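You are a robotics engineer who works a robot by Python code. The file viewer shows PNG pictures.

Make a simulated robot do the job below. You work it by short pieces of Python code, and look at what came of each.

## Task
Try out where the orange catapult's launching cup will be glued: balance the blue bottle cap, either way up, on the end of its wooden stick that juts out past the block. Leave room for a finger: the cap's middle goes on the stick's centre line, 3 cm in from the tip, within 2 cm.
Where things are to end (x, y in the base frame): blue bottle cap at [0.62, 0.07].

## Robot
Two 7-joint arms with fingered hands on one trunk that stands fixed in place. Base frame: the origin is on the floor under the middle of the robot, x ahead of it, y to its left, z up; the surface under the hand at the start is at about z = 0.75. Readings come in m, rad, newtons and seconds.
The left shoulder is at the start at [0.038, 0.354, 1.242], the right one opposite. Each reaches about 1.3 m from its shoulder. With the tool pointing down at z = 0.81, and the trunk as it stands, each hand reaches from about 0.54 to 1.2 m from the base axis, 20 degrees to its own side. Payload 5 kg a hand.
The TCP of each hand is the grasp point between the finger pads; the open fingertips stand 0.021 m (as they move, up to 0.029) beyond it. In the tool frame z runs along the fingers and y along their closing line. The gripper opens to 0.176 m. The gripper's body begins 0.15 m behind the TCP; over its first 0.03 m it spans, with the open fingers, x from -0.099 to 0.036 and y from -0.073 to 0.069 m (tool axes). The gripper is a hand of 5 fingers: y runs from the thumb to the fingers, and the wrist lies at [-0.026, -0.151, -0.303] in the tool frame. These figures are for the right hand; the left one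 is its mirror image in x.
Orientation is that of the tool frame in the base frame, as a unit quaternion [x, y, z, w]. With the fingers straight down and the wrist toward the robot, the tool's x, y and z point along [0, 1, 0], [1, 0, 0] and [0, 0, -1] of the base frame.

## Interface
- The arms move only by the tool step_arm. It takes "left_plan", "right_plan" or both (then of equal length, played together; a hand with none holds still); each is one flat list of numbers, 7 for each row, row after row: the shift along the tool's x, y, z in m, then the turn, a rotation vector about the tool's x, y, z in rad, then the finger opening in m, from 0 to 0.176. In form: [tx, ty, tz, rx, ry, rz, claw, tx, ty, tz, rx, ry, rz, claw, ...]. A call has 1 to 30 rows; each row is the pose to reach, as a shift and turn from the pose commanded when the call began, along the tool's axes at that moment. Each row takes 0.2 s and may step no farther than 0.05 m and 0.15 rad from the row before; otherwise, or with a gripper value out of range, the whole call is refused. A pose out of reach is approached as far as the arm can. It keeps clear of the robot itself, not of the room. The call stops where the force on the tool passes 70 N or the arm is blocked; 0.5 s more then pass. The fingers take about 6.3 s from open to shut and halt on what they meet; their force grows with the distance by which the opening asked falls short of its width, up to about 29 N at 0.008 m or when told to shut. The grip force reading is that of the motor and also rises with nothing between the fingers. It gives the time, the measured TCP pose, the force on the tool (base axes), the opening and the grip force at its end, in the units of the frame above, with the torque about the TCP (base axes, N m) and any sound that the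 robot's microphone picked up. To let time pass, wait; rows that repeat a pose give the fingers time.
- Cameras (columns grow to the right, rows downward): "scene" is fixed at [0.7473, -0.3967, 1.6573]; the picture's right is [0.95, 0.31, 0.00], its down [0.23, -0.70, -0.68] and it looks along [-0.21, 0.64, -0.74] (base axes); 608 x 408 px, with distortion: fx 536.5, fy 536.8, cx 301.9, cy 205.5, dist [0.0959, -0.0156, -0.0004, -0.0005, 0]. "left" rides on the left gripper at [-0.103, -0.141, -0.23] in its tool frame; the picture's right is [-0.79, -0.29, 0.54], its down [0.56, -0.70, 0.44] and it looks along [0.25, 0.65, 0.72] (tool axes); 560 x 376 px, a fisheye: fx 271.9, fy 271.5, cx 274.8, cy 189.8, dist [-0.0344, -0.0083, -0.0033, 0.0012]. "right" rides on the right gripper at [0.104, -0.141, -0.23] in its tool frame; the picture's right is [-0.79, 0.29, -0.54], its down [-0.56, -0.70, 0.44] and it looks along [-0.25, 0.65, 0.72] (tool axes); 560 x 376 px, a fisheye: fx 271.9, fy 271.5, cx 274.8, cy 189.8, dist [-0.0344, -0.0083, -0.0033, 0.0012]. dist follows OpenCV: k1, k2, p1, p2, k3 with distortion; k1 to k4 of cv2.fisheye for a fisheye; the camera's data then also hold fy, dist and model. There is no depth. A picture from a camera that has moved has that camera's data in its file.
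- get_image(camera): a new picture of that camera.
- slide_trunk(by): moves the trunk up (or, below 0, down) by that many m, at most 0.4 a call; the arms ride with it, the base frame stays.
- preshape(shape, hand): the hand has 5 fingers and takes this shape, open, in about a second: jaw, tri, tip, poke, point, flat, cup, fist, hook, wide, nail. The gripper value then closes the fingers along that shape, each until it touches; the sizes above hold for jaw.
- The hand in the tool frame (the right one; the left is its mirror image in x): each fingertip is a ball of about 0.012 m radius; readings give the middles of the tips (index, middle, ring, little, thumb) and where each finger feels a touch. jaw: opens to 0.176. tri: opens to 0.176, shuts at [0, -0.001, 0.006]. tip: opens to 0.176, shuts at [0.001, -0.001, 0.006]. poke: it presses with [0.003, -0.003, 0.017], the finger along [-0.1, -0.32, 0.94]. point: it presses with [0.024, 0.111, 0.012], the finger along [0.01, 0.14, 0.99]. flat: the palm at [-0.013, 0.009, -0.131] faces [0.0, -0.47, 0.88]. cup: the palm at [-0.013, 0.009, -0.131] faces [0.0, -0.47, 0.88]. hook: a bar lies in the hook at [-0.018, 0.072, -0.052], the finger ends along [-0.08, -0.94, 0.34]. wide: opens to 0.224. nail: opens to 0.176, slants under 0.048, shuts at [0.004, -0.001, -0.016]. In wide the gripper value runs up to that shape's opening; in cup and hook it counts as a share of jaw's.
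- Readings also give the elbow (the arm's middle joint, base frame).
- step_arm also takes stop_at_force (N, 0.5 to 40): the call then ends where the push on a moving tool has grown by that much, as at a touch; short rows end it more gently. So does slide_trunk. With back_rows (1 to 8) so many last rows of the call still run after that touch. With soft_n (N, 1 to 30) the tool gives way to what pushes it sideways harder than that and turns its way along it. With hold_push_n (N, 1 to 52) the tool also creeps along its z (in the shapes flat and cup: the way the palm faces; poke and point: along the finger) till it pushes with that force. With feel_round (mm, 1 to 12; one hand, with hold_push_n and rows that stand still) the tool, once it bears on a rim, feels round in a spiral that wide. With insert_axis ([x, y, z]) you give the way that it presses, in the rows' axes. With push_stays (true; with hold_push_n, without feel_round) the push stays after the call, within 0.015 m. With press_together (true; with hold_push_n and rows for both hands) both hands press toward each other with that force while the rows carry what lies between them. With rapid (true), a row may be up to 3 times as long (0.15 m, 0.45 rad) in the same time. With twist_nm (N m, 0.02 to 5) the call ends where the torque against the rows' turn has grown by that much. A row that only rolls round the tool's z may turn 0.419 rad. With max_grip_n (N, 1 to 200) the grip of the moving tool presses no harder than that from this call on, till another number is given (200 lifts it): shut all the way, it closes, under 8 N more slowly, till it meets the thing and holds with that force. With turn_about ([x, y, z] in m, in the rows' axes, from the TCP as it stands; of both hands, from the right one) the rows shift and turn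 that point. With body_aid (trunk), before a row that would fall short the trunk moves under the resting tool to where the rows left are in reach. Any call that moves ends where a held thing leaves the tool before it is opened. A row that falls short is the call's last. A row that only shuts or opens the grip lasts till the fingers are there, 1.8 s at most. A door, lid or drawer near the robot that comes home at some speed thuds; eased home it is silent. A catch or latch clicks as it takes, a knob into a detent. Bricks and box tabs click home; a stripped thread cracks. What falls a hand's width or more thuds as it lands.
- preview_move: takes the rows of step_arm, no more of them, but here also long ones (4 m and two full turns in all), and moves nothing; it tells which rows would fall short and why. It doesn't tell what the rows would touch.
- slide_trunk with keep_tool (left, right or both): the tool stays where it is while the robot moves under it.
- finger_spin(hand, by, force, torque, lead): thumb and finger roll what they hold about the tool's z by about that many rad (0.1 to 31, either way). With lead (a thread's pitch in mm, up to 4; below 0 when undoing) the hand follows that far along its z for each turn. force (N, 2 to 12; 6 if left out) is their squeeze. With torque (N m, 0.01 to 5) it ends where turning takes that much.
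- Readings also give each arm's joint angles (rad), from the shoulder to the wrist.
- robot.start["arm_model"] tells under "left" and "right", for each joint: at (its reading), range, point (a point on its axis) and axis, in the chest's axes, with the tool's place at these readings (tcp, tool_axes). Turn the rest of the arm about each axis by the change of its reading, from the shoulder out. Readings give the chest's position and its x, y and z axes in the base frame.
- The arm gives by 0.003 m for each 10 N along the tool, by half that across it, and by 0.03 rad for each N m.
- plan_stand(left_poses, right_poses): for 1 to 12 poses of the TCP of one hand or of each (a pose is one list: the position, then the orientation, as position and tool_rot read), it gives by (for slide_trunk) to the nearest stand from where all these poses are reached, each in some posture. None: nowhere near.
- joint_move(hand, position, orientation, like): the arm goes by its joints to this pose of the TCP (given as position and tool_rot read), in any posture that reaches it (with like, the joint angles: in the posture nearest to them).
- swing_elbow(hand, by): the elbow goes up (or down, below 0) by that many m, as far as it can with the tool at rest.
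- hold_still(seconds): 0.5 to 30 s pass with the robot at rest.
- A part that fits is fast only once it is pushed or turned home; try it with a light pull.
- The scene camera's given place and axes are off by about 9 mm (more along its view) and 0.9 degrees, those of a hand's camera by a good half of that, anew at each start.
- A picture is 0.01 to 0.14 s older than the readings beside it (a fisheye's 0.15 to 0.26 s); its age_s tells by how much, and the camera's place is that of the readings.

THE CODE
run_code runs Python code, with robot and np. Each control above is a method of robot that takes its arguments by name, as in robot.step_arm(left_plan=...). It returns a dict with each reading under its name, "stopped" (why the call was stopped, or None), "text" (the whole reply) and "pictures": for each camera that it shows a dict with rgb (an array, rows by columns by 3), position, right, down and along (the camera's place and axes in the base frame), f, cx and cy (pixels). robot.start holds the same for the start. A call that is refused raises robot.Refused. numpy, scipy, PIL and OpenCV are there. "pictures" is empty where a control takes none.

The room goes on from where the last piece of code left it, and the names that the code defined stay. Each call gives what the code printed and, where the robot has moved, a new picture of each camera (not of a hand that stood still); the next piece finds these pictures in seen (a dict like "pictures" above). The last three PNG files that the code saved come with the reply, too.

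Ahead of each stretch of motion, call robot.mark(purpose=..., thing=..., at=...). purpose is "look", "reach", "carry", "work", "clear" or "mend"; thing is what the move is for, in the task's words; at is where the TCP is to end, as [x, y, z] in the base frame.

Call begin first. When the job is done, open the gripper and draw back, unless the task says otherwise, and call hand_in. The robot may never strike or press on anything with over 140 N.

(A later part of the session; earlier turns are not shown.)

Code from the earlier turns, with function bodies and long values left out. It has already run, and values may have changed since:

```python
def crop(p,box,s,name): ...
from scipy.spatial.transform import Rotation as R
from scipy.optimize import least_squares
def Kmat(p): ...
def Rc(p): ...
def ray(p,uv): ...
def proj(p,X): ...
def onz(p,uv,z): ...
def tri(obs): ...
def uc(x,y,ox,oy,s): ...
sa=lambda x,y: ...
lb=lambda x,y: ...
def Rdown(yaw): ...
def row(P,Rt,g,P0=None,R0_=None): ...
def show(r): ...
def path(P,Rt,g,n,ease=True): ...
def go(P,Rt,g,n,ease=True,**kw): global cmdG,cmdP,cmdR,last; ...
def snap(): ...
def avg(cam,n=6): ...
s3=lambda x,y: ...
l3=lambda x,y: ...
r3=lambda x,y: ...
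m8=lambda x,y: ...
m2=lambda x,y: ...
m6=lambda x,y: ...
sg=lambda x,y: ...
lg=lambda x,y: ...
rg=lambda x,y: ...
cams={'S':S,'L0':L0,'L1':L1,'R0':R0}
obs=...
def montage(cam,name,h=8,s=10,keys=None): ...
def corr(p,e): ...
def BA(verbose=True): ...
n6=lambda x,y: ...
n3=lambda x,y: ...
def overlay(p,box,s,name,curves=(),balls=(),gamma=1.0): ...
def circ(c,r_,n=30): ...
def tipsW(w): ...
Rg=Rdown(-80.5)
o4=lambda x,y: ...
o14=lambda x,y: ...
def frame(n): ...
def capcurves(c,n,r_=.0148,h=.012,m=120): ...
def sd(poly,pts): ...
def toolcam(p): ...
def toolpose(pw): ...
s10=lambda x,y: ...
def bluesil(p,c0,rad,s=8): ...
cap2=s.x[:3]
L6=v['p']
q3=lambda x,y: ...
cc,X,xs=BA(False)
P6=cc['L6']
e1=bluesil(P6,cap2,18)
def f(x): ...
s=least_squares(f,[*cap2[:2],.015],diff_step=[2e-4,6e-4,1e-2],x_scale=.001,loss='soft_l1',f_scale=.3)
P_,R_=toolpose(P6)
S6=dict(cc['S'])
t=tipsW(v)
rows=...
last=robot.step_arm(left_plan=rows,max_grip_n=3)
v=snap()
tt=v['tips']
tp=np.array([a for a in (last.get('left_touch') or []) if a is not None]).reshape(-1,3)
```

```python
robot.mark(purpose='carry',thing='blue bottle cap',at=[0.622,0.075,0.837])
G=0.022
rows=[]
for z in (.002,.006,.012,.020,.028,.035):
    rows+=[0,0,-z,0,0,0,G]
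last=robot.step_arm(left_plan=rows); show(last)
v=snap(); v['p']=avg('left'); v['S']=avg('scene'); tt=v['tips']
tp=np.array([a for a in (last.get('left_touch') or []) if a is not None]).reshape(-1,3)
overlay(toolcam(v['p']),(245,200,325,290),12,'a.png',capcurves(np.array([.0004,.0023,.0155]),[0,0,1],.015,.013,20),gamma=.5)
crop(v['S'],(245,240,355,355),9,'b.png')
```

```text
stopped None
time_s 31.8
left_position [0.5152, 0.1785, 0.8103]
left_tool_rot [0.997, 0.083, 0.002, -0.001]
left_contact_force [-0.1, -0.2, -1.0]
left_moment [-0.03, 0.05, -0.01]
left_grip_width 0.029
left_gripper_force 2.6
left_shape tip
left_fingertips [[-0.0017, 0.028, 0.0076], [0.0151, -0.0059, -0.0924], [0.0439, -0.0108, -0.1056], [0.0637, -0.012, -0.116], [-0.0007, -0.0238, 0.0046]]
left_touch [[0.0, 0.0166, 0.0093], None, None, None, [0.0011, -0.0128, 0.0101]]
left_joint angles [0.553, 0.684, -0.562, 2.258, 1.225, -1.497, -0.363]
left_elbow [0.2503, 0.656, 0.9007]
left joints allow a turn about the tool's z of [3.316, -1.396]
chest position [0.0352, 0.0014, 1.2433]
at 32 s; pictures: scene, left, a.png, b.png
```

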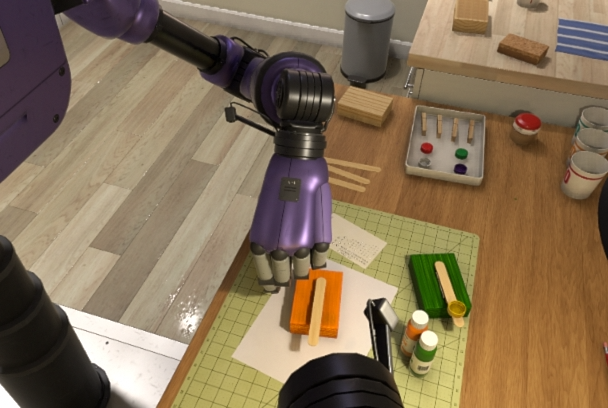

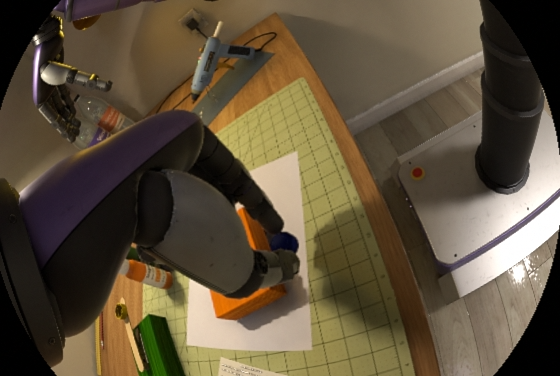

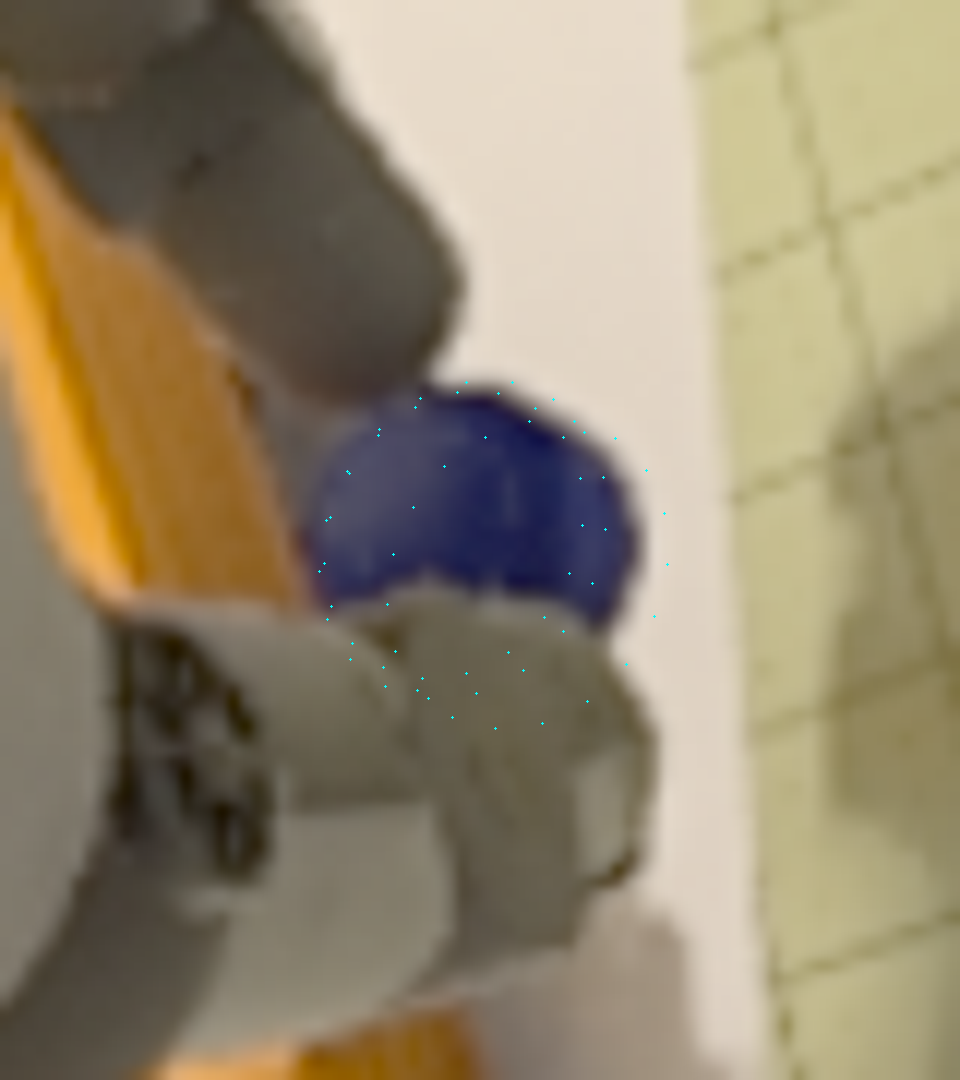

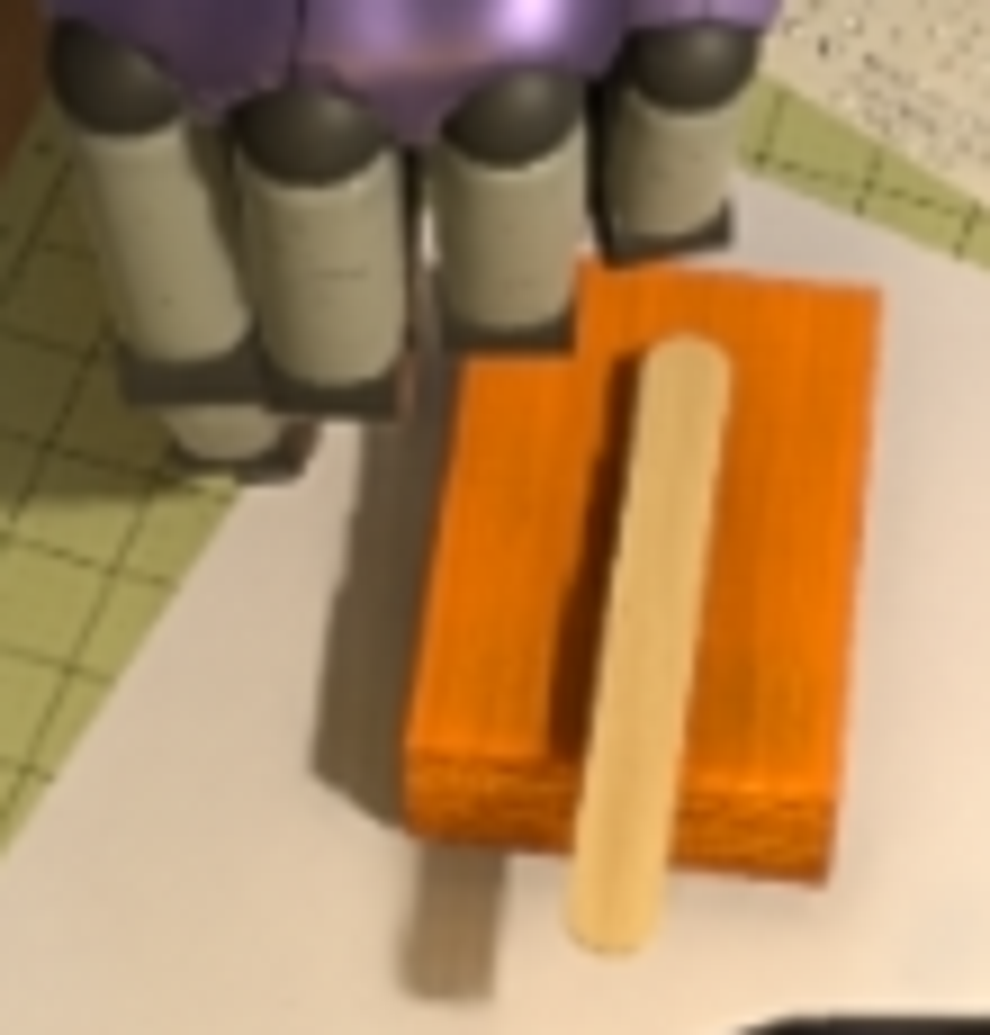

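```python
s9=lambda x,y:uc(x,y,245,240,9)
Sx=cc['S']
tipP=onz(Sx,s9(607,955),0.8153); rearP=onz(Sx,s9(692,336),0.8062); print(tipP,rearP)
u=(tipP-rearP)/np.linalg.norm(tipP-rearP); print(u,np.degrees(np.arctan2(u[1],u[0])))
tgt=tipP-0.029*u; print(tgt)
cmdP=np.array([0.5140,0.1784,0.811]); cmdR=Rg; cmdG=G
Rp=Rdown(8)
end=tgt-Rp.apply([.0005,.002,0]); end[2]=0.853
ctrl=np.array([cmdP,cmdP+[0,0,0.075],[end[0]-0.02,end[1]+0.02,0.885],end])
rows=[];N=18
for i in range(1,N+1):
    t=i/N; s=0.5*t+0.5*(3*t*t-2*t**3)
    Pp=(1-s)**3*ctrl[0]+3*s*(1-s)**2*ctrl[1]+3*s*s*(1-s)*ctrl[2]+s**3*ctrl[3]
    rows+=row(Pp,Rdown(-80.5+88.5*s),G)
pv=robot.preview_move(left_plan=rows)['text']; print(pv)
if pv.startswith('every row'):
    last=robot.step_arm(left_plan=rows); show(last); cmdP=end; cmdR=Rp
    v=snap(); v['p']=avg('left'); v['S']=avg('scene',10)
    overlay(toolcam(v['p']),(225,190,345,300),8,'a.png',gamma=.6)
    crop(v['S'],(275,275,355,355),12,'b.png')
```

```text
[0.6281 0.049  0.8153] [0.6006 0.1968 0.8062]
[ 0.1827 -0.9813  0.0604] -79.45408478623473
[0.6228 0.0774 0.8135]
every row is in reach
left fingertips at the last pose, as now bent (base frame): [[0.649, 0.08, 0.846], [0.613, 0.091, 0.946], [0.604, 0.119, 0.959], [0.6, 0.139, 0.969], [0.598, 0.075, 0.848]]
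stopped None
time_s 35.9
left_position [0.6206, 0.078, 0.8525]
left_tool_rot [0.654, 0.756, 0.003, 0.001]
left_contact_force [-0.6, -0.2, -0.5]
left_moment [0.03, 0.04, 0.02]
left_grip_width 0.0295
left_gripper_force 3.4
left_shape tip
left_fingertips [[-0.0017, 0.028, 0.0076], [0.0151, -0.0059, -0.0924], [0.0439, -0.0108, -0.1056], [0.0637, -0.012, -0.116], [0.0008, -0.0242, 0.0052]]
left_touch [[0.0002, 0.0167, 0.01], None, None, None, [0.001, -0.0129, 0.0097]]
left_joint angles [0.988, 0.36, -1.124, 2.203, 0.391, -2.04, 1.386]
left_elbow [0.4296, 0.4989, 0.9653]
left joints allow a turn about the tool's z of [4.538, 0.0]
chest position [0.0354, 0.0013, 1.2436]
at 36 s; pictures: scene, left, a.png, b.png
```

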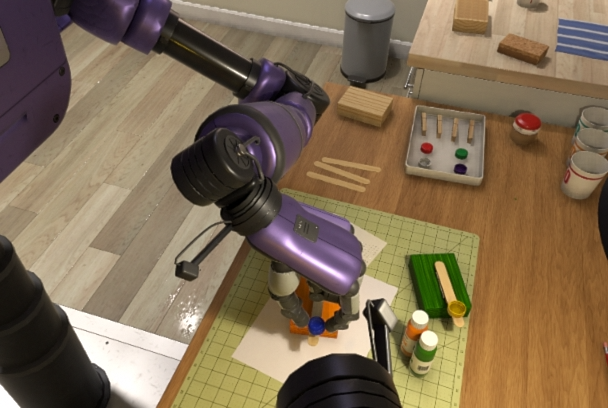

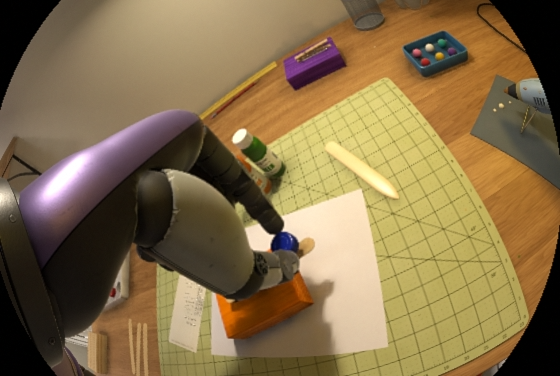

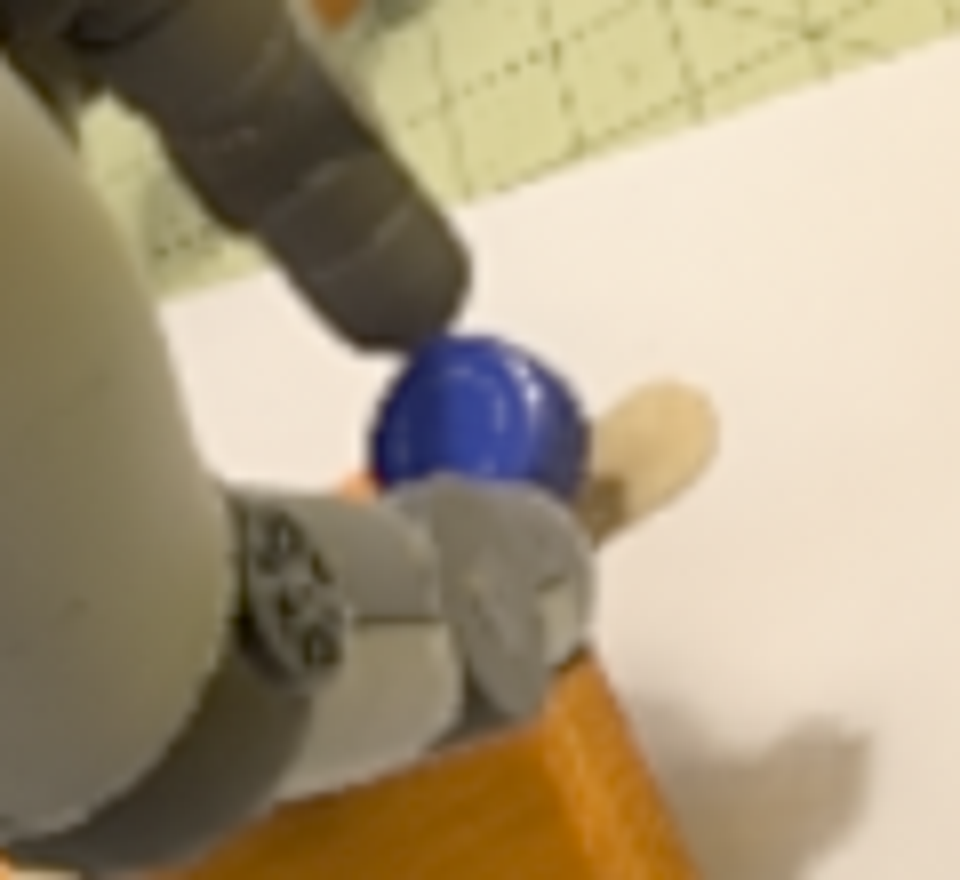

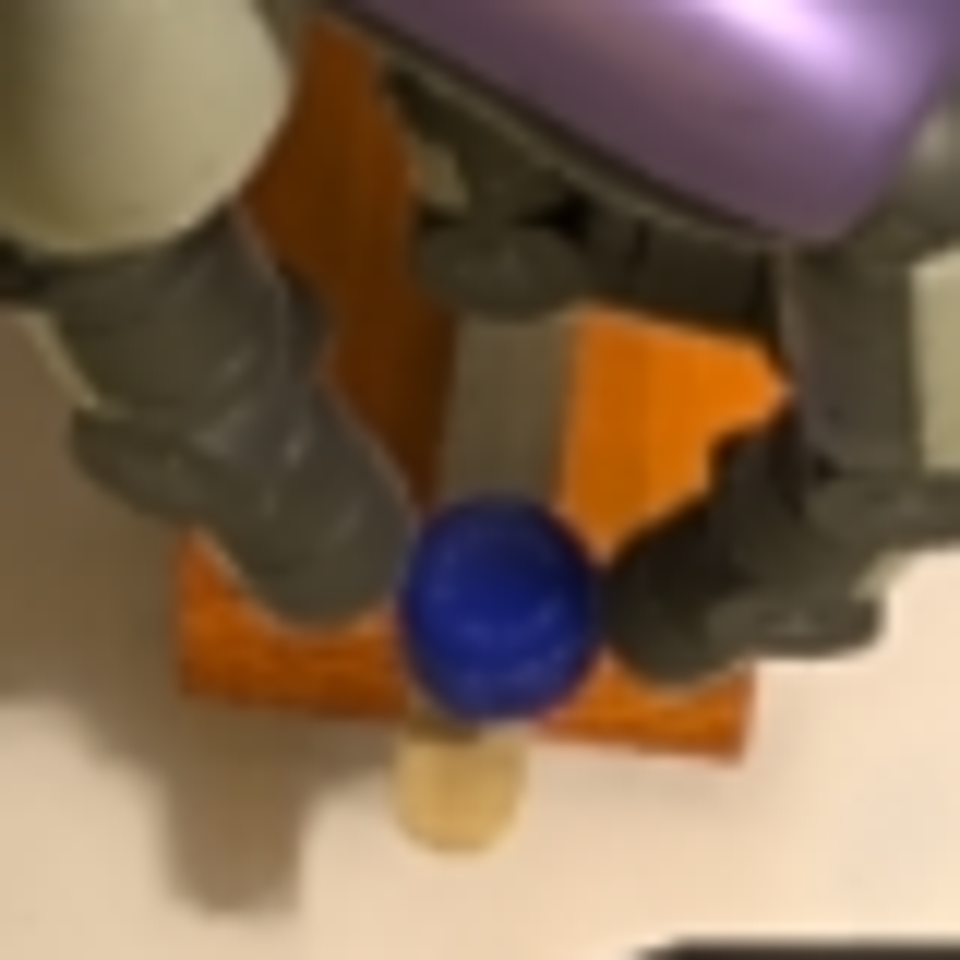

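```python
L7=v['p']; cams['L7']=L7
P7=corr(L7,xs[6:12])
overlay(P7,(190,130,420,376),4,'c.png',[np.array([X[k] for k in('bFL2','bNL2','stip2','p1','p2','p3','p4','c2','c3','bone','bone2','bg')])],gamma=.8)
overlay(P7,(262,220,322,270),16,'a.png',gamma=.7)
S7=dict(cc['S']); S7['rgb']=v['S']['rgb']
overlay(S7,(295,305,337,352),20,'b.png',gamma=.7)
```

```text
at 36 s; pictures: c.png, a.png, b.png
```

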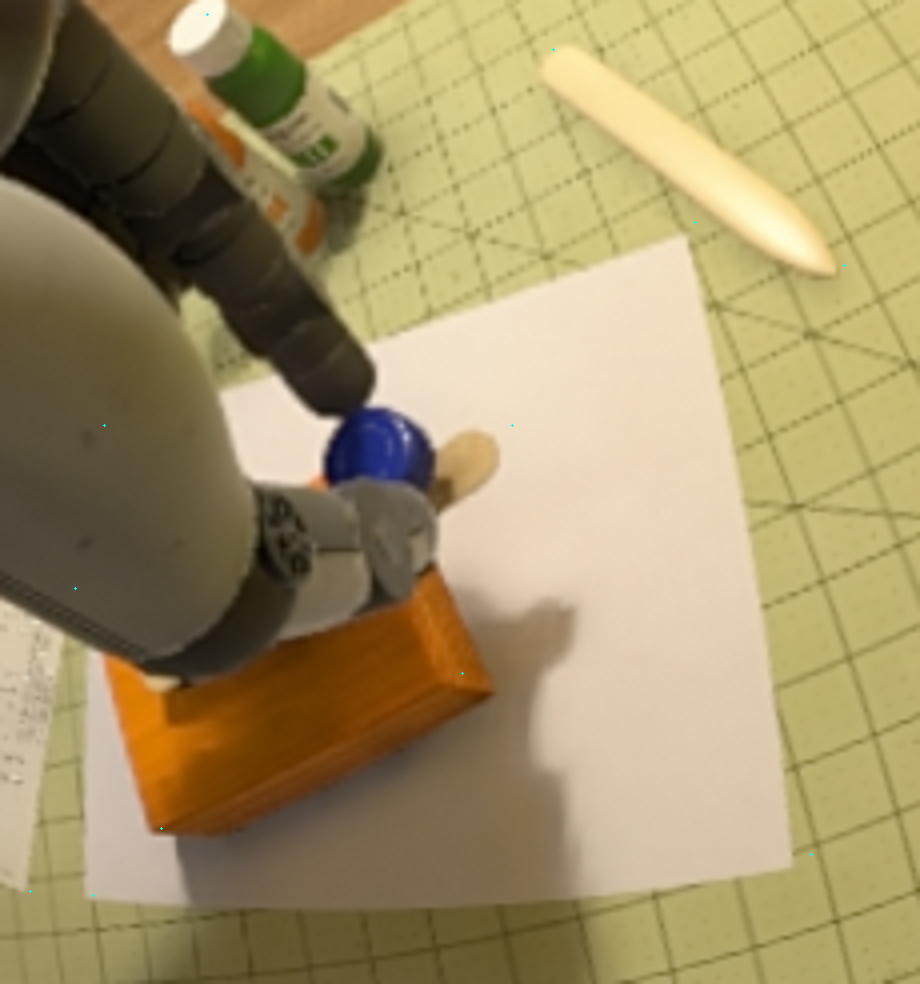

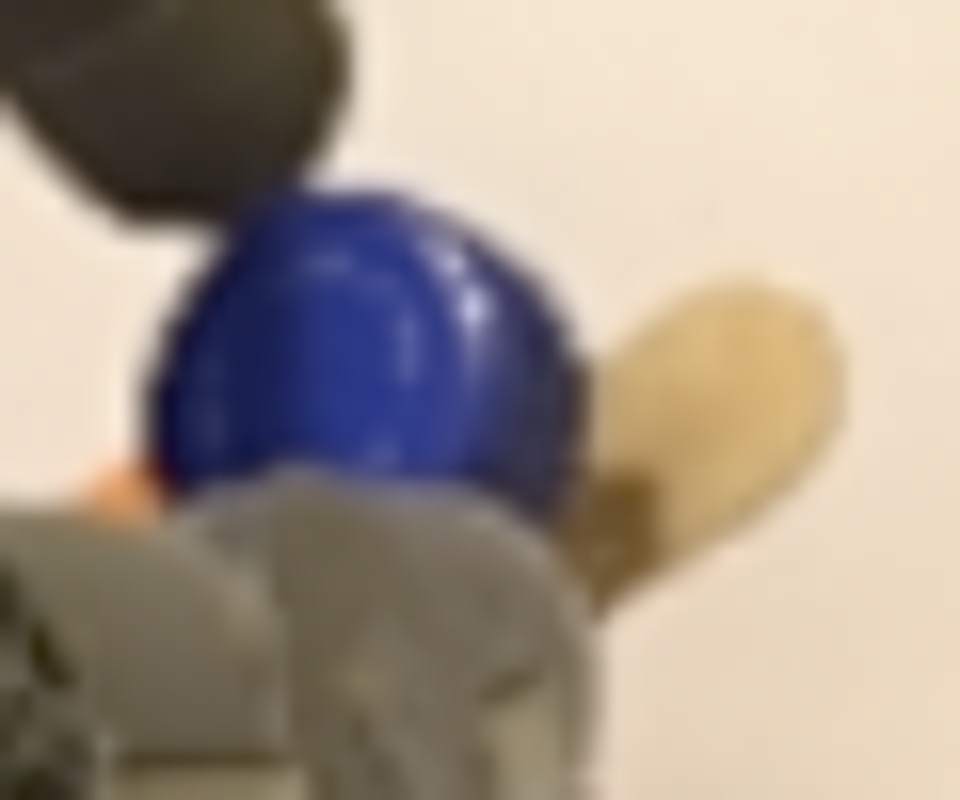

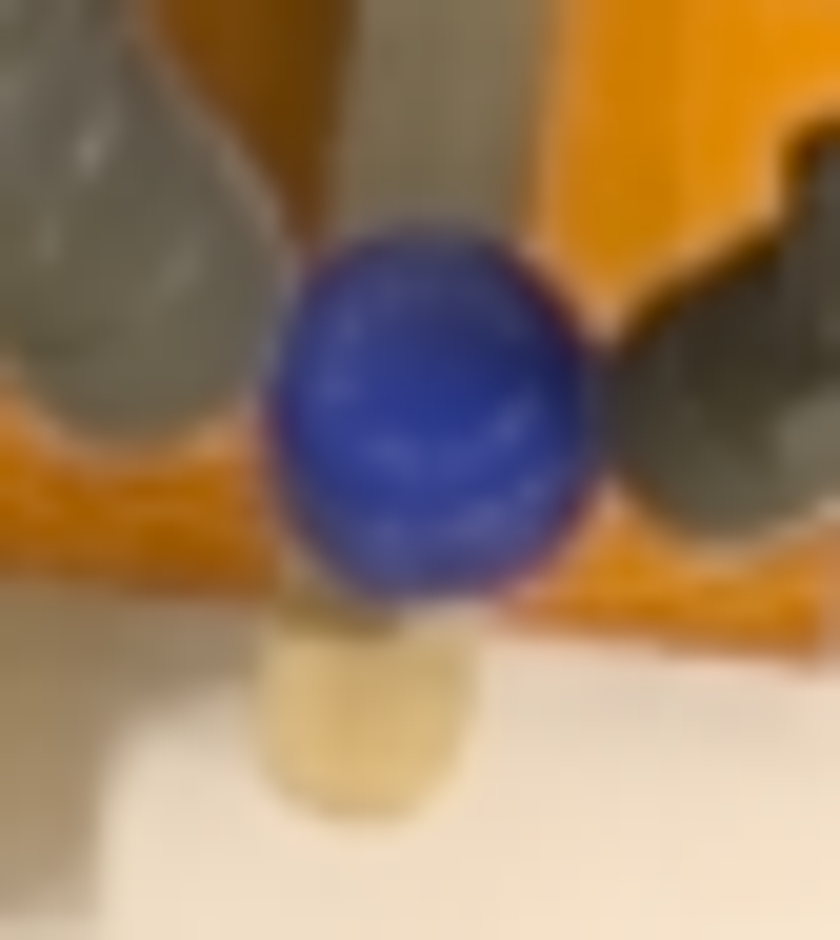

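```python
w4=lambda x,y:uc(x,y,190,130,4); w16=lambda x,y:uc(x,y,262,220,16); s20=lambda x,y:uc(x,y,295,305,20)
for k,uv in {'p2':w4(84,898),'p3':w4(793,867),'p4':w4(685,234),'bone2':w4(838,273),'bone':w4(545,58),'c3':w4(26,892),'bg':w4(196,26),'bFL2':w4(153,833),'bNL2':w4(444,686),'stip2':w16(821,302)}.items(): obs[k]['L7']=uv
obs['stip2']['S']=s20(350,824)
obs['bNL2']['S']=s9(406,745)
cc,X,xs=BA(False); print(xs[:18]); print(xs[18:18+6*len(cams)].reshape(-1,6))
for k in obs:
    if 'L7' in obs[k]: print(k,X[k],{c:np.round(proj(cc[c],X[k])[0]-uv,1).tolist() for c,uv in obs[k].items()})
P7=cc['L7']; S7=dict(cc['S']); S7['rgb']=v['S']['rgb']
eL=np.array([w16(*a) for a in [(143,440),(145,380),(168,315),(210,255),(350,188),(400,192),(460,215),(520,258),(570,325),(594,400),(585,470),(562,520)]])
eS=np.array([s20(*a) for a in [(420,222),(350,237),(300,280),(268,370),(270,460),(300,545),(350,592),(420,606),(500,590),(560,540),(597,460),(585,320),(540,265),(490,233)]])
ringL=np.array([w16(*a) for a in [(330,260),(380,275),(408,340),(405,390),(382,450),(210,410),(225,345)]])
ringS=np.array([s20(*a) for a in [(333,385),(345,335),(380,452),(440,465),(495,440),(520,405)]])
def dcurve(poly,pts): return sd(poly,pts)
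def f(x):
    n=[x[3],x[4],-1]; A=np.vstack(capcurves(x[:3],n,x[5],.013)); ring=capcurves(x[:3],n,x[6]+.0015,.013)[2]
    return np.r_[sd(proj(P7,A),eL),sd(proj(S7,A),eS),sd(proj(P7,ring),ringL),sd(proj(S7,ring),ringS)]
s=least_squares(lambda y:f(y-[0,0,0,1,1,0,0]),[.622,.078,.837,1,1,.015,.009],diff_step=[2e-4,1e-3,2e-4,1e-2,1e-2,1e-2,1e-2],x_scale=[.001,.001,.001,.05,.05,.001,.001]); x=s.x-[0,0,0,1,1,0,0]; print(x,s.cost)
ch=x[:3]; nh=frame(np.array([x[3],x[4],-1]))[0]; cb=ch+nh*.0065
P_,R_=toolpose(P7); print('tool',P_,'cap in tool',R_.inv().apply(ch-P_),R_.inv().apply(nh))
tipP=X['stip2']; rearP=onz(S7,s9(692,336),X['srear'][2]); u=(tipP-rearP)/np.linalg.norm(tipP-rearP); lat=np.cross([0,0,1],u); lat/=np.linalg.norm(lat); up=np.cross(u,lat)
print(tipP,rearP,u,lat,up)
print('cap bottom centre: along,lat,up',(cb-tipP)@u,(cb-tipP)@lat,(cb-tipP)@up,'tilt',np.degrees(nh@u),np.degrees(nh@lat))
edge=[np.array([tipP-u*a+lat*b for a in np.arange(.01,.15,.005)]) for b in(-.0095,.0095)]+[np.array([tipP-u*.0095+.0095*(u*np.cos(a)+lat*np.sin(a)) for a in np.linspace(-1.5,1.5,11)])]
overlay(P7,(262,220,322,270),16,'a.png',capcurves(ch,nh,x[5],.013,30)+edge,gamma=.7)
overlay(S7,(295,305,337,352),20,'b.png',capcurves(ch,nh,x[5],.013,30)+edge,gamma=.7)
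```

```text
[-0.0005 -0.0066  0.0141  0.0064  0.0067 -0.0049  0.0001  0.004   0.0031
 -0.0048 -0.0007  0.0063  0.0001  0.0022 -0.0074 -0.0003 -0.0078  0.0023]
[[-0.     -0.0001  0.0001  0.0003  0.0003 -0.0002]
 [ 0.      0.0005  0.0002 -0.0003  0.0002  0.0011]
 [-0.0006  0.0004 -0.0004 -0.0012 -0.0007  0.0016]
 [ 0.      0.0001 -0.0003 -0.     -0.001   0.0004]
 [ 0.0012  0.      0.0008  0.0008  0.0034 -0.0011]
 [-0.0002 -0.0002 -0.0003 -0.0003 -0.0005  0.0001]
 [-0.0002  0.0003  0.0002 -0.0002 -0.     -0.0002]
 [-0.0005 -0.0002  0.0001  0.0004 -0.0008  0.0003]
 [ 0.0005 -0.0006 -0.0002  0.0001 -0.0009 -0.0008]]
p2 [0.5295 0.2928 0.7552] {'S': [-0.0, -0.2], 'L0': [-0.5, 0.3], 'L1': [-0.4, 0.4], 'L2': [0.3, -0.2], 'L3': [0.1, -0.2], 'L5': [-0.1, 0.1], 'L6': [-0.4, -0.3], 'L7': [0.3, 0.0]}
p3 [0.4852 0.0194 0.7551] {'S': [0.1, -0.3], 'L1': [-0.0, -0.2], 'L2': [0.2, 0.1], 'L3': [0.0, 0.1], 'L5': [0.0, -0.0], 'L6': [0.1, -0.1], 'L7': [0.1, -0.3]}
p4 [ 0.6971 -0.0146  0.7552] {'R0': [0.0, -0.4], 'L1': [0.1, 0.5], 'L2': [0.6, -0.5], 'L7': [0.0, -0.3]}
c3 [0.5345 0.331  0.755 ] {'S': [-0.4, 0.6], 'L0': [-0.2, 0.1], 'L1': [0.2, -0.1], 'L2': [-0.3, -0.2], 'L3': [0.1, 0.3], 'L5': [-0.2, 0.0], 'L7': [-0.4, 0.5]}
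bg [0.8067 0.1032 0.8608] {'S': [-0.1, -0.1], 'L0': [0.3, 0.3], 'R0': [0.0, -0.2], 'L1': [-0.1, 0.1], 'L7': [0.2, -0.3]}
bone [0.7993 0.0064 0.7592] {'L0': [0.1, -0.3], 'R0': [-0.0, 0.0], 'L1': [0.2, 0.2], 'L7': [-0.0, -0.0]}
bone2 [ 0.6549 -0.0556  0.757 ] {'R0': [0.4, 0.3], 'L1': [-0.3, -0.3], 'L2': [0.2, -0.1], 'L3': [-0.1, 0.0], 'L5': [0.0, 0.2], 'L7': [-0.4, 0.2]}
stip2 [0.6254 0.0513 0.8194] {'S': [0.0, -0.1], 'L5': [-0.6, 0.1], 'L7': [0.3, 0.4]}
bNL2 [0.5694 0.0965 0.792 ] {'S': [0.0, 0.0], 'L5': [0.3, -0.1], 'L7': [-0.1, -0.3]}
bFL2 [0.546  0.2169 0.7923] {'S': [0.5, 0.3], 'L5': [0.1, -0.1], 'L7': [-0.2, 0.1]}
[ 0.6231  0.0788  0.8392 -0.0213  0.0454  0.0146  0.008 ] 2.2872700155903205
tool [0.6212 0.0783 0.8534] cap in tool [0.0001 0.0019 0.0142] [ 0.0462 -0.0205  0.9987]
[0.6254 0.0513 0.8194] [0.5982 0.1988 0.8086] [ 0.1809 -0.9809  0.0717] [ 0.9834  0.1814 -0.    ] [-0.013   0.0705  0.9974]
cap bottom centre: along,lat,up -0.026700383654522247 0.002661695847845357 0.015321399909975227 tilt -6.8733497531714995 -0.7281664648856702
at 36 s; pictures: a.png, b.png
```

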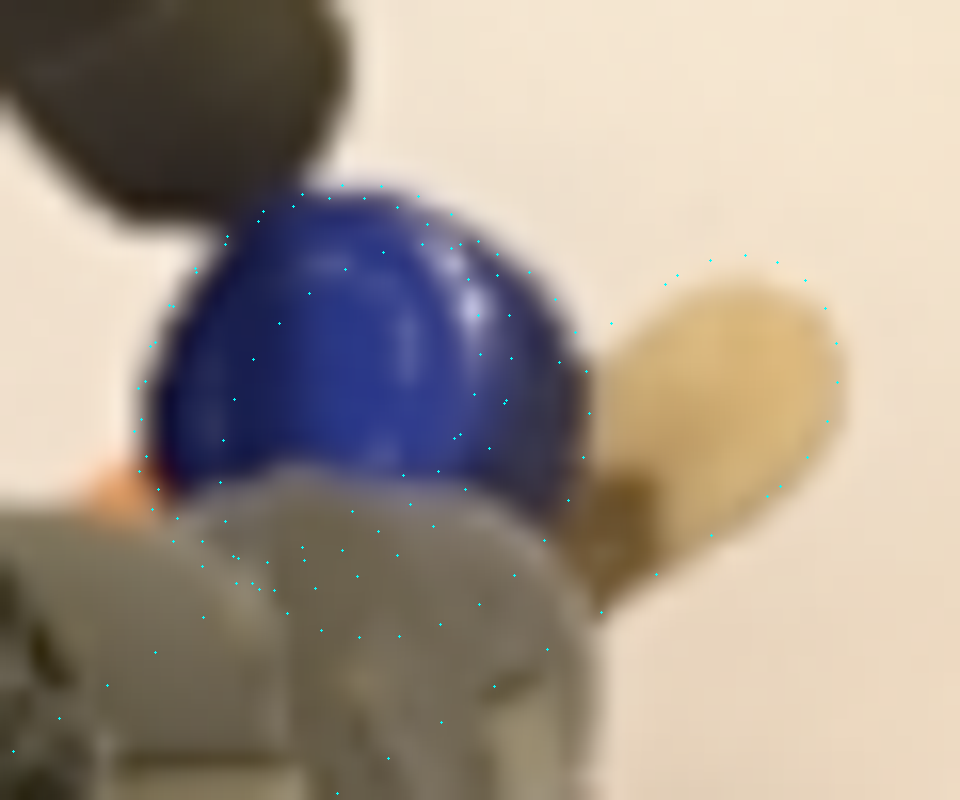

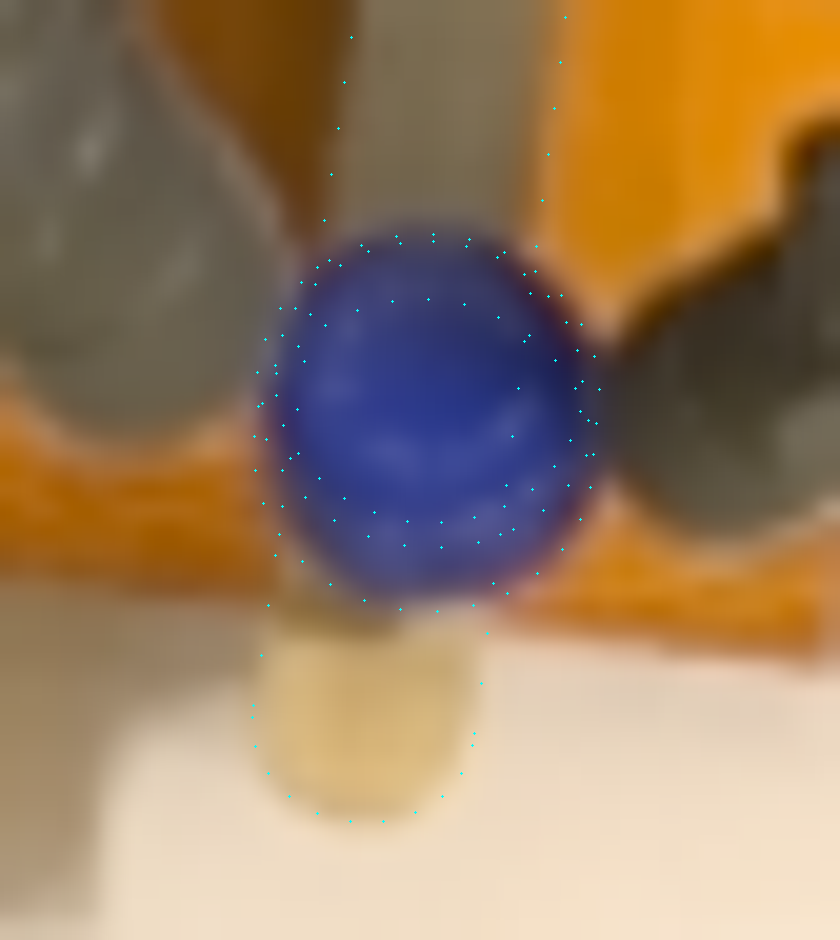

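```python
ax=np.cross([0,0,-1],u); ax/=np.linalg.norm(ax); dR=R.from_rotvec(ax*np.radians(5))
off=cmdR.apply([0,.002,.021])
newP=cmdP+off-dR.apply(off)-lat*.0027-u*.001+np.array([0,0,-.012])
print(newP-cmdP,(dR*cmdR).apply([0,0,1]))
print(robot.preview_move(left_plan=path(newP,dR*cmdR,G,6))['text'])
go(newP,dR*cmdR,G,6)
v=snap(); v['p']=avg('left'); v['S']=avg('scene',10)
P8=corr(v['p'],xs[6:12]); S8=dict(cc['S']); S8['rgb']=v['S']['rgb']
overlay(P8,(190,130,420,376),4,'c.png',[np.array([X[k] for k in('bFL2','bNL2','stip2','p1','p2','p3','p4','c2','c3','bone','bone2','bg')])],gamma=.8)
overlay(P8,(262,220,322,270),16,'a.png',gamma=.7)
overlay(S8,(295,305,337,352),20,'b.png',gamma=.7)
```

```text
[-0.0032  0.0023 -0.0122] [ 0.0158 -0.0857 -0.9962]
every row is in reach
left fingertips at the last pose, as now bent (base frame): [[0.646, 0.082, 0.834], [0.609, 0.101, 0.932], [0.599, 0.13, 0.942], [0.595, 0.151, 0.951], [0.595, 0.077, 0.835]]
stopped None
time_s 37.6
left_position [0.6182, 0.0801, 0.841]
left_tool_rot [0.657, 0.753, -0.026, 0.034]
left_contact_force [0.6, -0.3, -0.5]
left_moment [-0.03, 0.0, 0.03]
left_grip_width 0.0295
left_gripper_force 3.2
left_shape tip
left_fingertips [[-0.0017, 0.028, 0.0076], [0.0151, -0.0059, -0.0924], [0.0439, -0.0108, -0.1056], [0.0637, -0.012, -0.116], [0.0008, -0.0242, 0.0052]]
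left_touch [[0.0001, 0.0176, 0.0102], None, None, None, [0.0018, -0.0135, 0.0104]]
left_joint angles [0.927, 0.415, -1.096, 2.244, 0.374, -1.948, 1.408]
left_elbow [0.405, 0.5239, 0.9473]
left joints allow a turn about the tool's z of [4.538, -1.222]
chest position [0.0354, 0.0012, 1.2436]
at 38 s; pictures: scene, left, c.png, a.png, b.png
```

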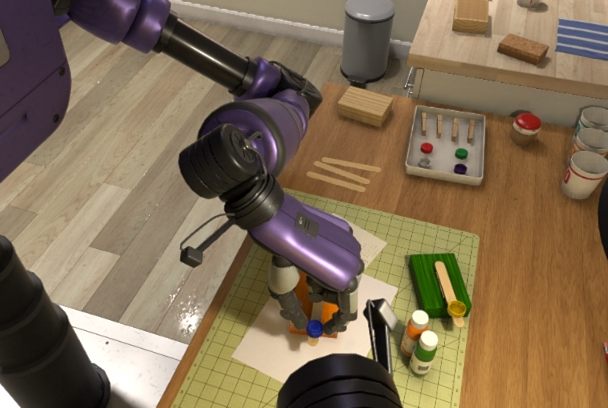

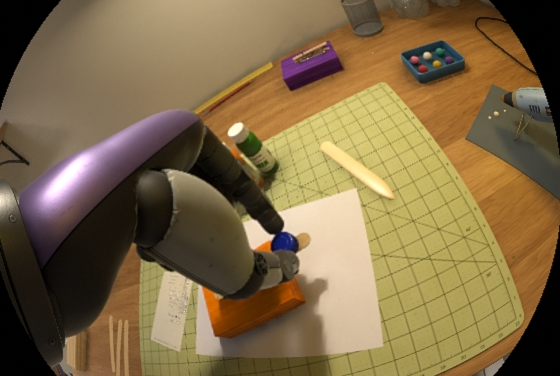

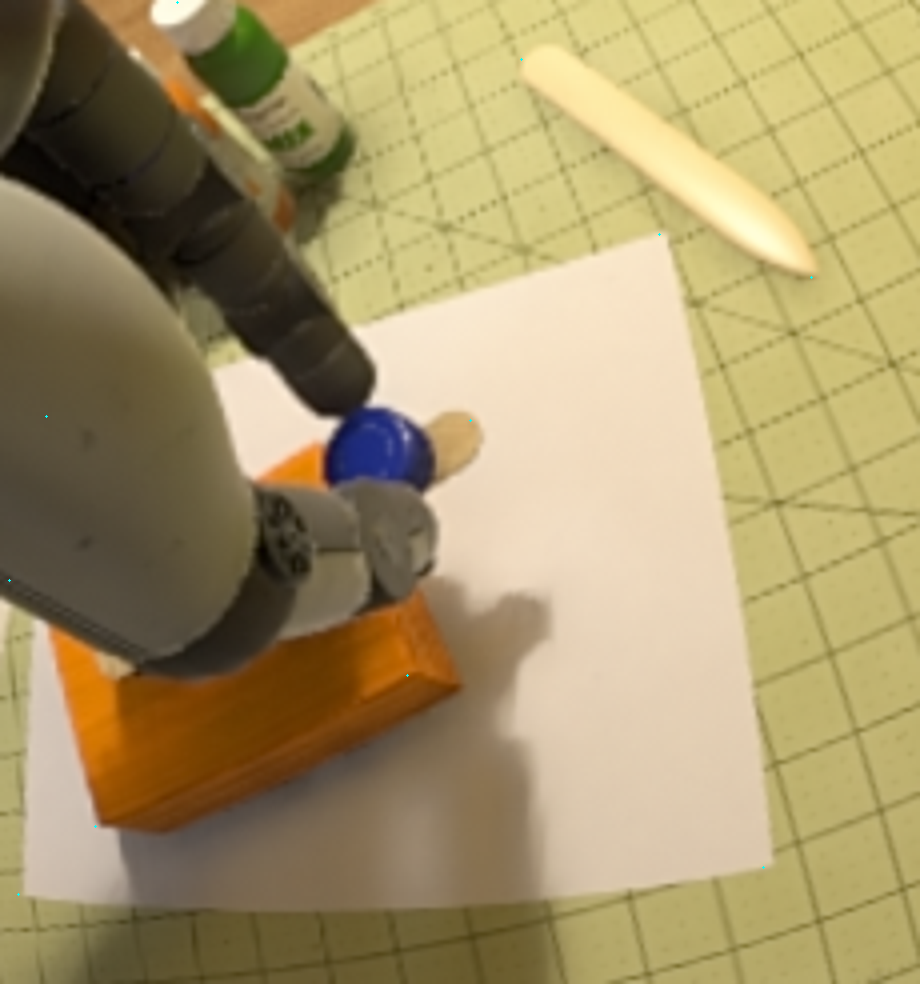

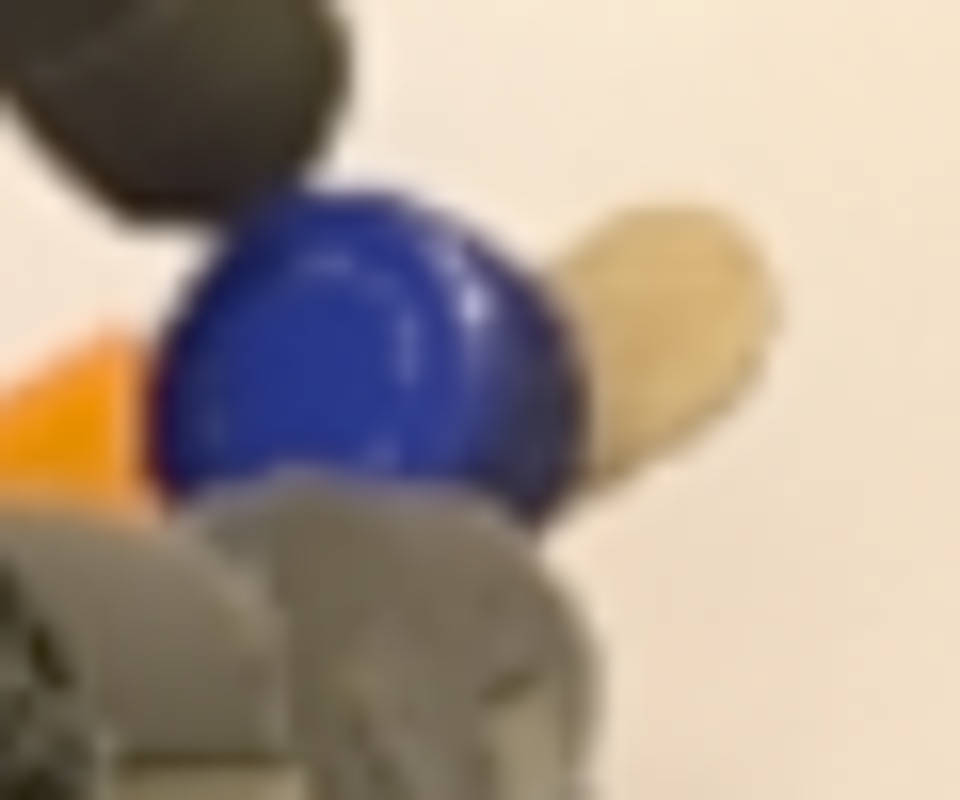

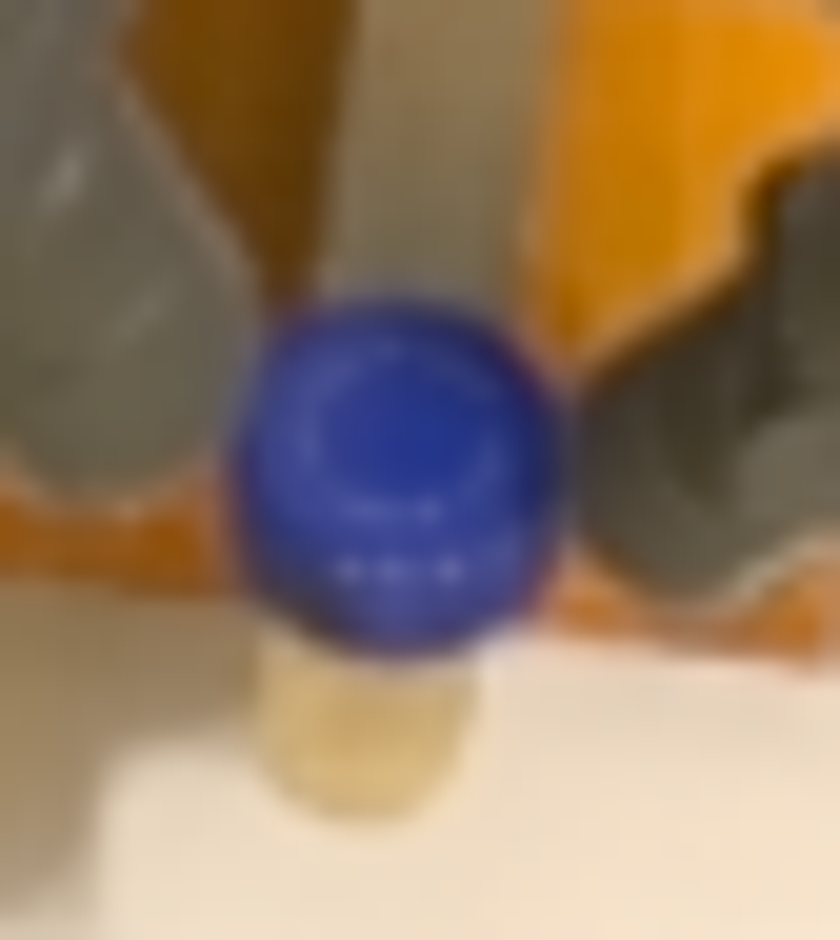

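```python
cams['L8']=v['p']
for k,uv in {'p2':w4(21,895),'p3':w4(775,865),'p4':w4(665,232),'bone2':w4(819,273),'bone':w4(526,57),'bFL2':w4(99,827),'bNL2':w4(410,674),'stip2':w16(752,230)}.items(): obs[k]['L8']=uv
cc,X,xs=BA(False); P8=cc['L8']; P7=cc['L7']; S8=dict(cc['S']); S8['rgb']=v['S']['rgb']
eS8=np.array([s20(*a) for a in [(390,293),(315,305),(258,350),(228,440),(232,520),(270,602),(330,648),(400,662),(470,648),(530,597),(565,510),(560,410),(520,345),(460,305)]])
ringS8=np.array([s20(*a) for a in [(310,435),(335,375),(392,348),(480,380),(493,455),(430,510),(365,510)]])
def f(x):
    n=[x[3],x[4],-1]; A=np.vstack(capcurves(x[:3],n,x[5],.013)); ring=capcurves(x[:3],n,x[6]+.0015,.013)[2]
    return np.r_[sd(proj(P8,A),eL),sd(proj(S8,A),eS8),sd(proj(P8,ring),ringL),sd(proj(S8,ring),ringS8)]
s=least_squares(lambda y:f(y-[0,0,0,1,1,0,0]),[.620,.079,.827,1,1,.015,.009],diff_step=[2e-4,1e-3,2e-4,1e-2,1e-2,1e-2,1e-2],x_scale=[.001,.001,.001,.05,.05,.001,.001]); x=s.x-[0,0,0,1,1,0,0]; print(x,s.cost)
ch=x[:3]; nh=frame(np.array([x[3],x[4],-1]))[0]; cb=ch+nh*.0065
stS=np.array([s20(*a) for a in [(357,10),(340,130),(315,280),(256,640),(251,720),(275,790),(350,826),(420,808),(462,750),(478,680),(528,250),(545,110)]])
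st8=np.array([w16(*a) for a in [(545,265),(610,220),(680,199),(735,215),(772,265),(779,320),(755,385),(700,440),(590,502)]])
st7=np.array([w16(*a) for a in [(600,360),(670,302),(745,278),(805,292),(843,345),(845,400),(810,465),(720,540),(620,605)]])
def stickpts(tip,u,w):
    lat=np.cross([0,0,1],u); lat/=np.linalg.norm(lat); up=np.cross(u,lat)
    A=np.array([tip-u*w+w*(u*np.cos(a)+lat*np.sin(a)) for a in np.linspace(-np.pi/2,np.pi/2,25)]+[tip-u*a+lat*b for a in np.arange(.015,.15,.005) for b in(-w,w)])
    return np.vstack([A,A-up*.0016])
def f2(y):
    uu=(y[:3]-rearP);uu/=np.linalg.norm(uu);A=stickpts(y[:3],uu,y[3]);B=A[(y[:3]-A)@uu<.05]
    return np.r_[sd(proj(S8,A),stS),sd(proj(P8,B),st8),sd(proj(P7,B),st7)]
rearP=onz(S8,s9(692,336),X['srear'][2])
s2=least_squares(f2,[*X['stip2'],.0095],diff_step=[2e-4,2e-3,2e-4,1e-2],x_scale=.001); print(s2.x,s2.cost,X['stip2'])
tipP=s2.x[:3]; u=(tipP-rearP)/np.linalg.norm(tipP-rearP); lat=np.cross([0,0,1],u); lat/=np.linalg.norm(lat); up=np.cross(u,lat)
print('cap bottom centre: along,lat,up',(cb-tipP)@u,(cb-tipP)@lat,(cb-tipP)@up,'tilt',np.degrees(nh@u),np.degrees(nh@lat),u)
print('stick over table',(tipP-.028*u)[2]-X['p2'][2],'TCP rise since grasp',0.841-0.7757)
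overlay(P8,(262,220,322,270),16,'a.png',capcurves(ch,nh,x[5],.013,30)+[stickpts(tipP,u,s2.x[3])],gamma=.7)
overlay(S8,(295,305,337,352),20,'b.png',capcurves(ch,nh,x[5],.013,30)+[stickpts(tipP,u,s2.x[3])],gamma=.7)
```

```text
[ 0.6209  0.079   0.8271 -0.0187 -0.0563  0.0146  0.0081] 1.202787006275222
[0.6251 0.0512 0.8187 0.0088] 1.1503671433804332 [0.6259 0.0508 0.8195]
cap bottom centre: along,lat,up -0.027537611698707044 0.0006019811520219806 0.0037849919907742 tilt -0.8926050534581171 -1.6222536202930258 [ 0.1763 -0.982   0.0676]
stick over table 0.061750994631114775 TCP rise since grasp 0.06530000000000002
at 38 s; pictures: a.png, b.png
```

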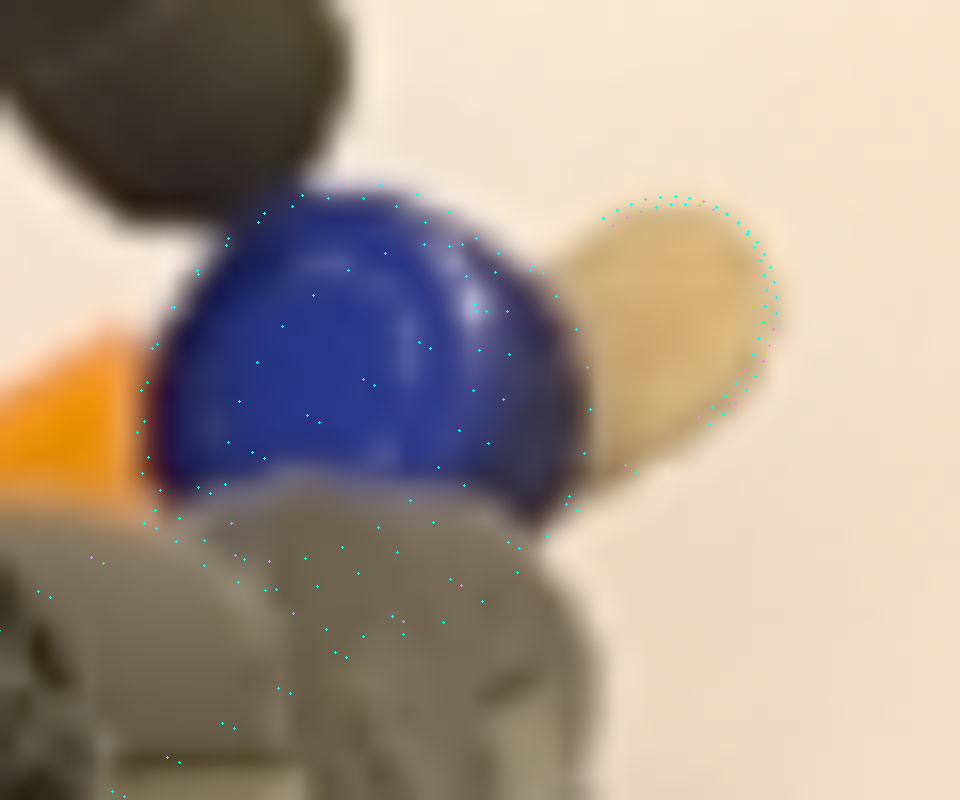

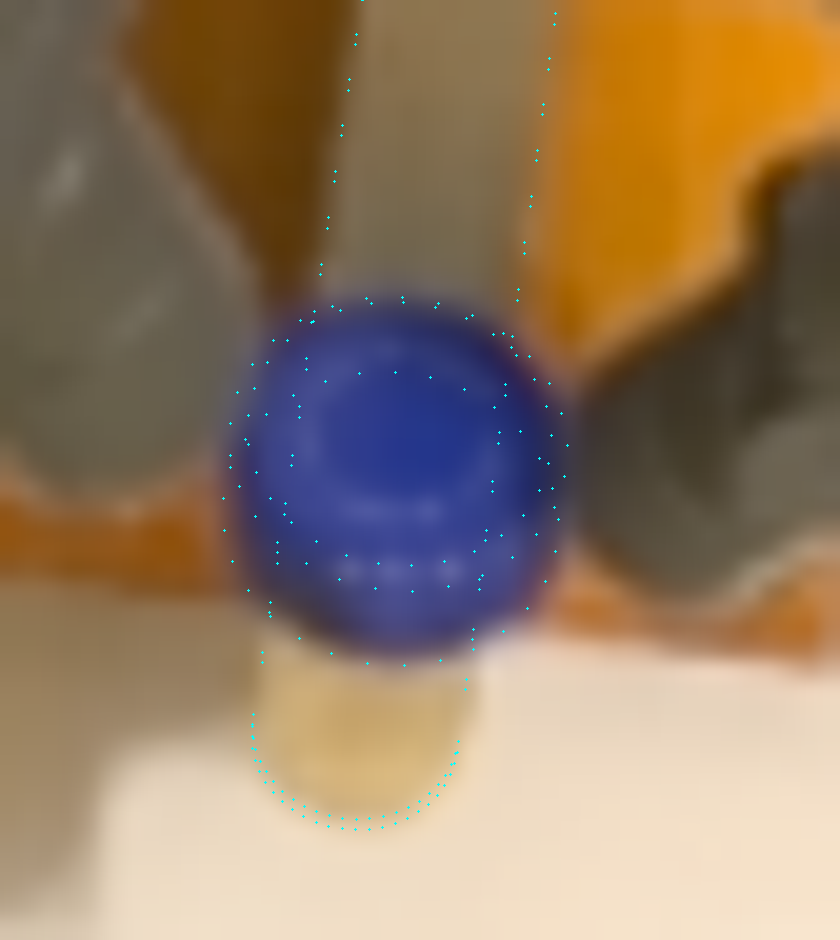

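```python
go(cmdP+np.array([0,0,-.0037]),cmdR,G,4,ease=False,stop_at_force=1.5)
v=snap(); v['p']=avg('left'); v['S']=avg('scene',10)
P9=corr(v['p'],xs[6:12]); S9=dict(cc['S']); S9['rgb']=v['S']['rgb']
Pq=dict(P8); Pq['rgb']=v['p']['rgb']; Pq['position']=P8['position']+[0,0,-.0037]
overlay(Pq,(262,220,322,270),16,'a.png',capcurves(ch+[0,0,-.0037],nh,x[5],.013,30)+[stickpts(tipP,u,s2.x[3])],gamma=.7)
overlay(S9,(295,305,337,352),20,'b.png',capcurves(ch+[0,0,-.0037],nh,x[5],.013,30)+[stickpts(tipP,u,s2.x[3])],gamma=.7)
```

```text
stopped None
time_s 38.7
left_position [0.6195, 0.0798, 0.8383]
left_tool_rot [0.655, 0.754, -0.025, 0.034]
left_contact_force [-0.3, -0.3, -0.7]
left_moment [0.01, 0.02, -0.02]
left_grip_width 0.0295
left_gripper_force 3.1
left_shape tip
left_fingertips [[-0.0017, 0.028, 0.0076], [0.0151, -0.0059, -0.0924], [0.0439, -0.0108, -0.1056], [0.0637, -0.012, -0.116], [0.0008, -0.0242, 0.0052]]
left_touch [[-0.0003, 0.0165, 0.0109], None, None, None, [0.0014, -0.0124, 0.0096]]
left_joint angles [0.923, 0.417, -1.098, 2.241, 0.372, -1.943, 1.407]
left_elbow [0.4044, 0.5261, 0.9457]
left joints allow a turn about the tool's z of [4.538, -0.175]
chest position [0.0353, 0.0012, 1.2436]
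at 39 s; pictures: scene, a.png, b.png
```

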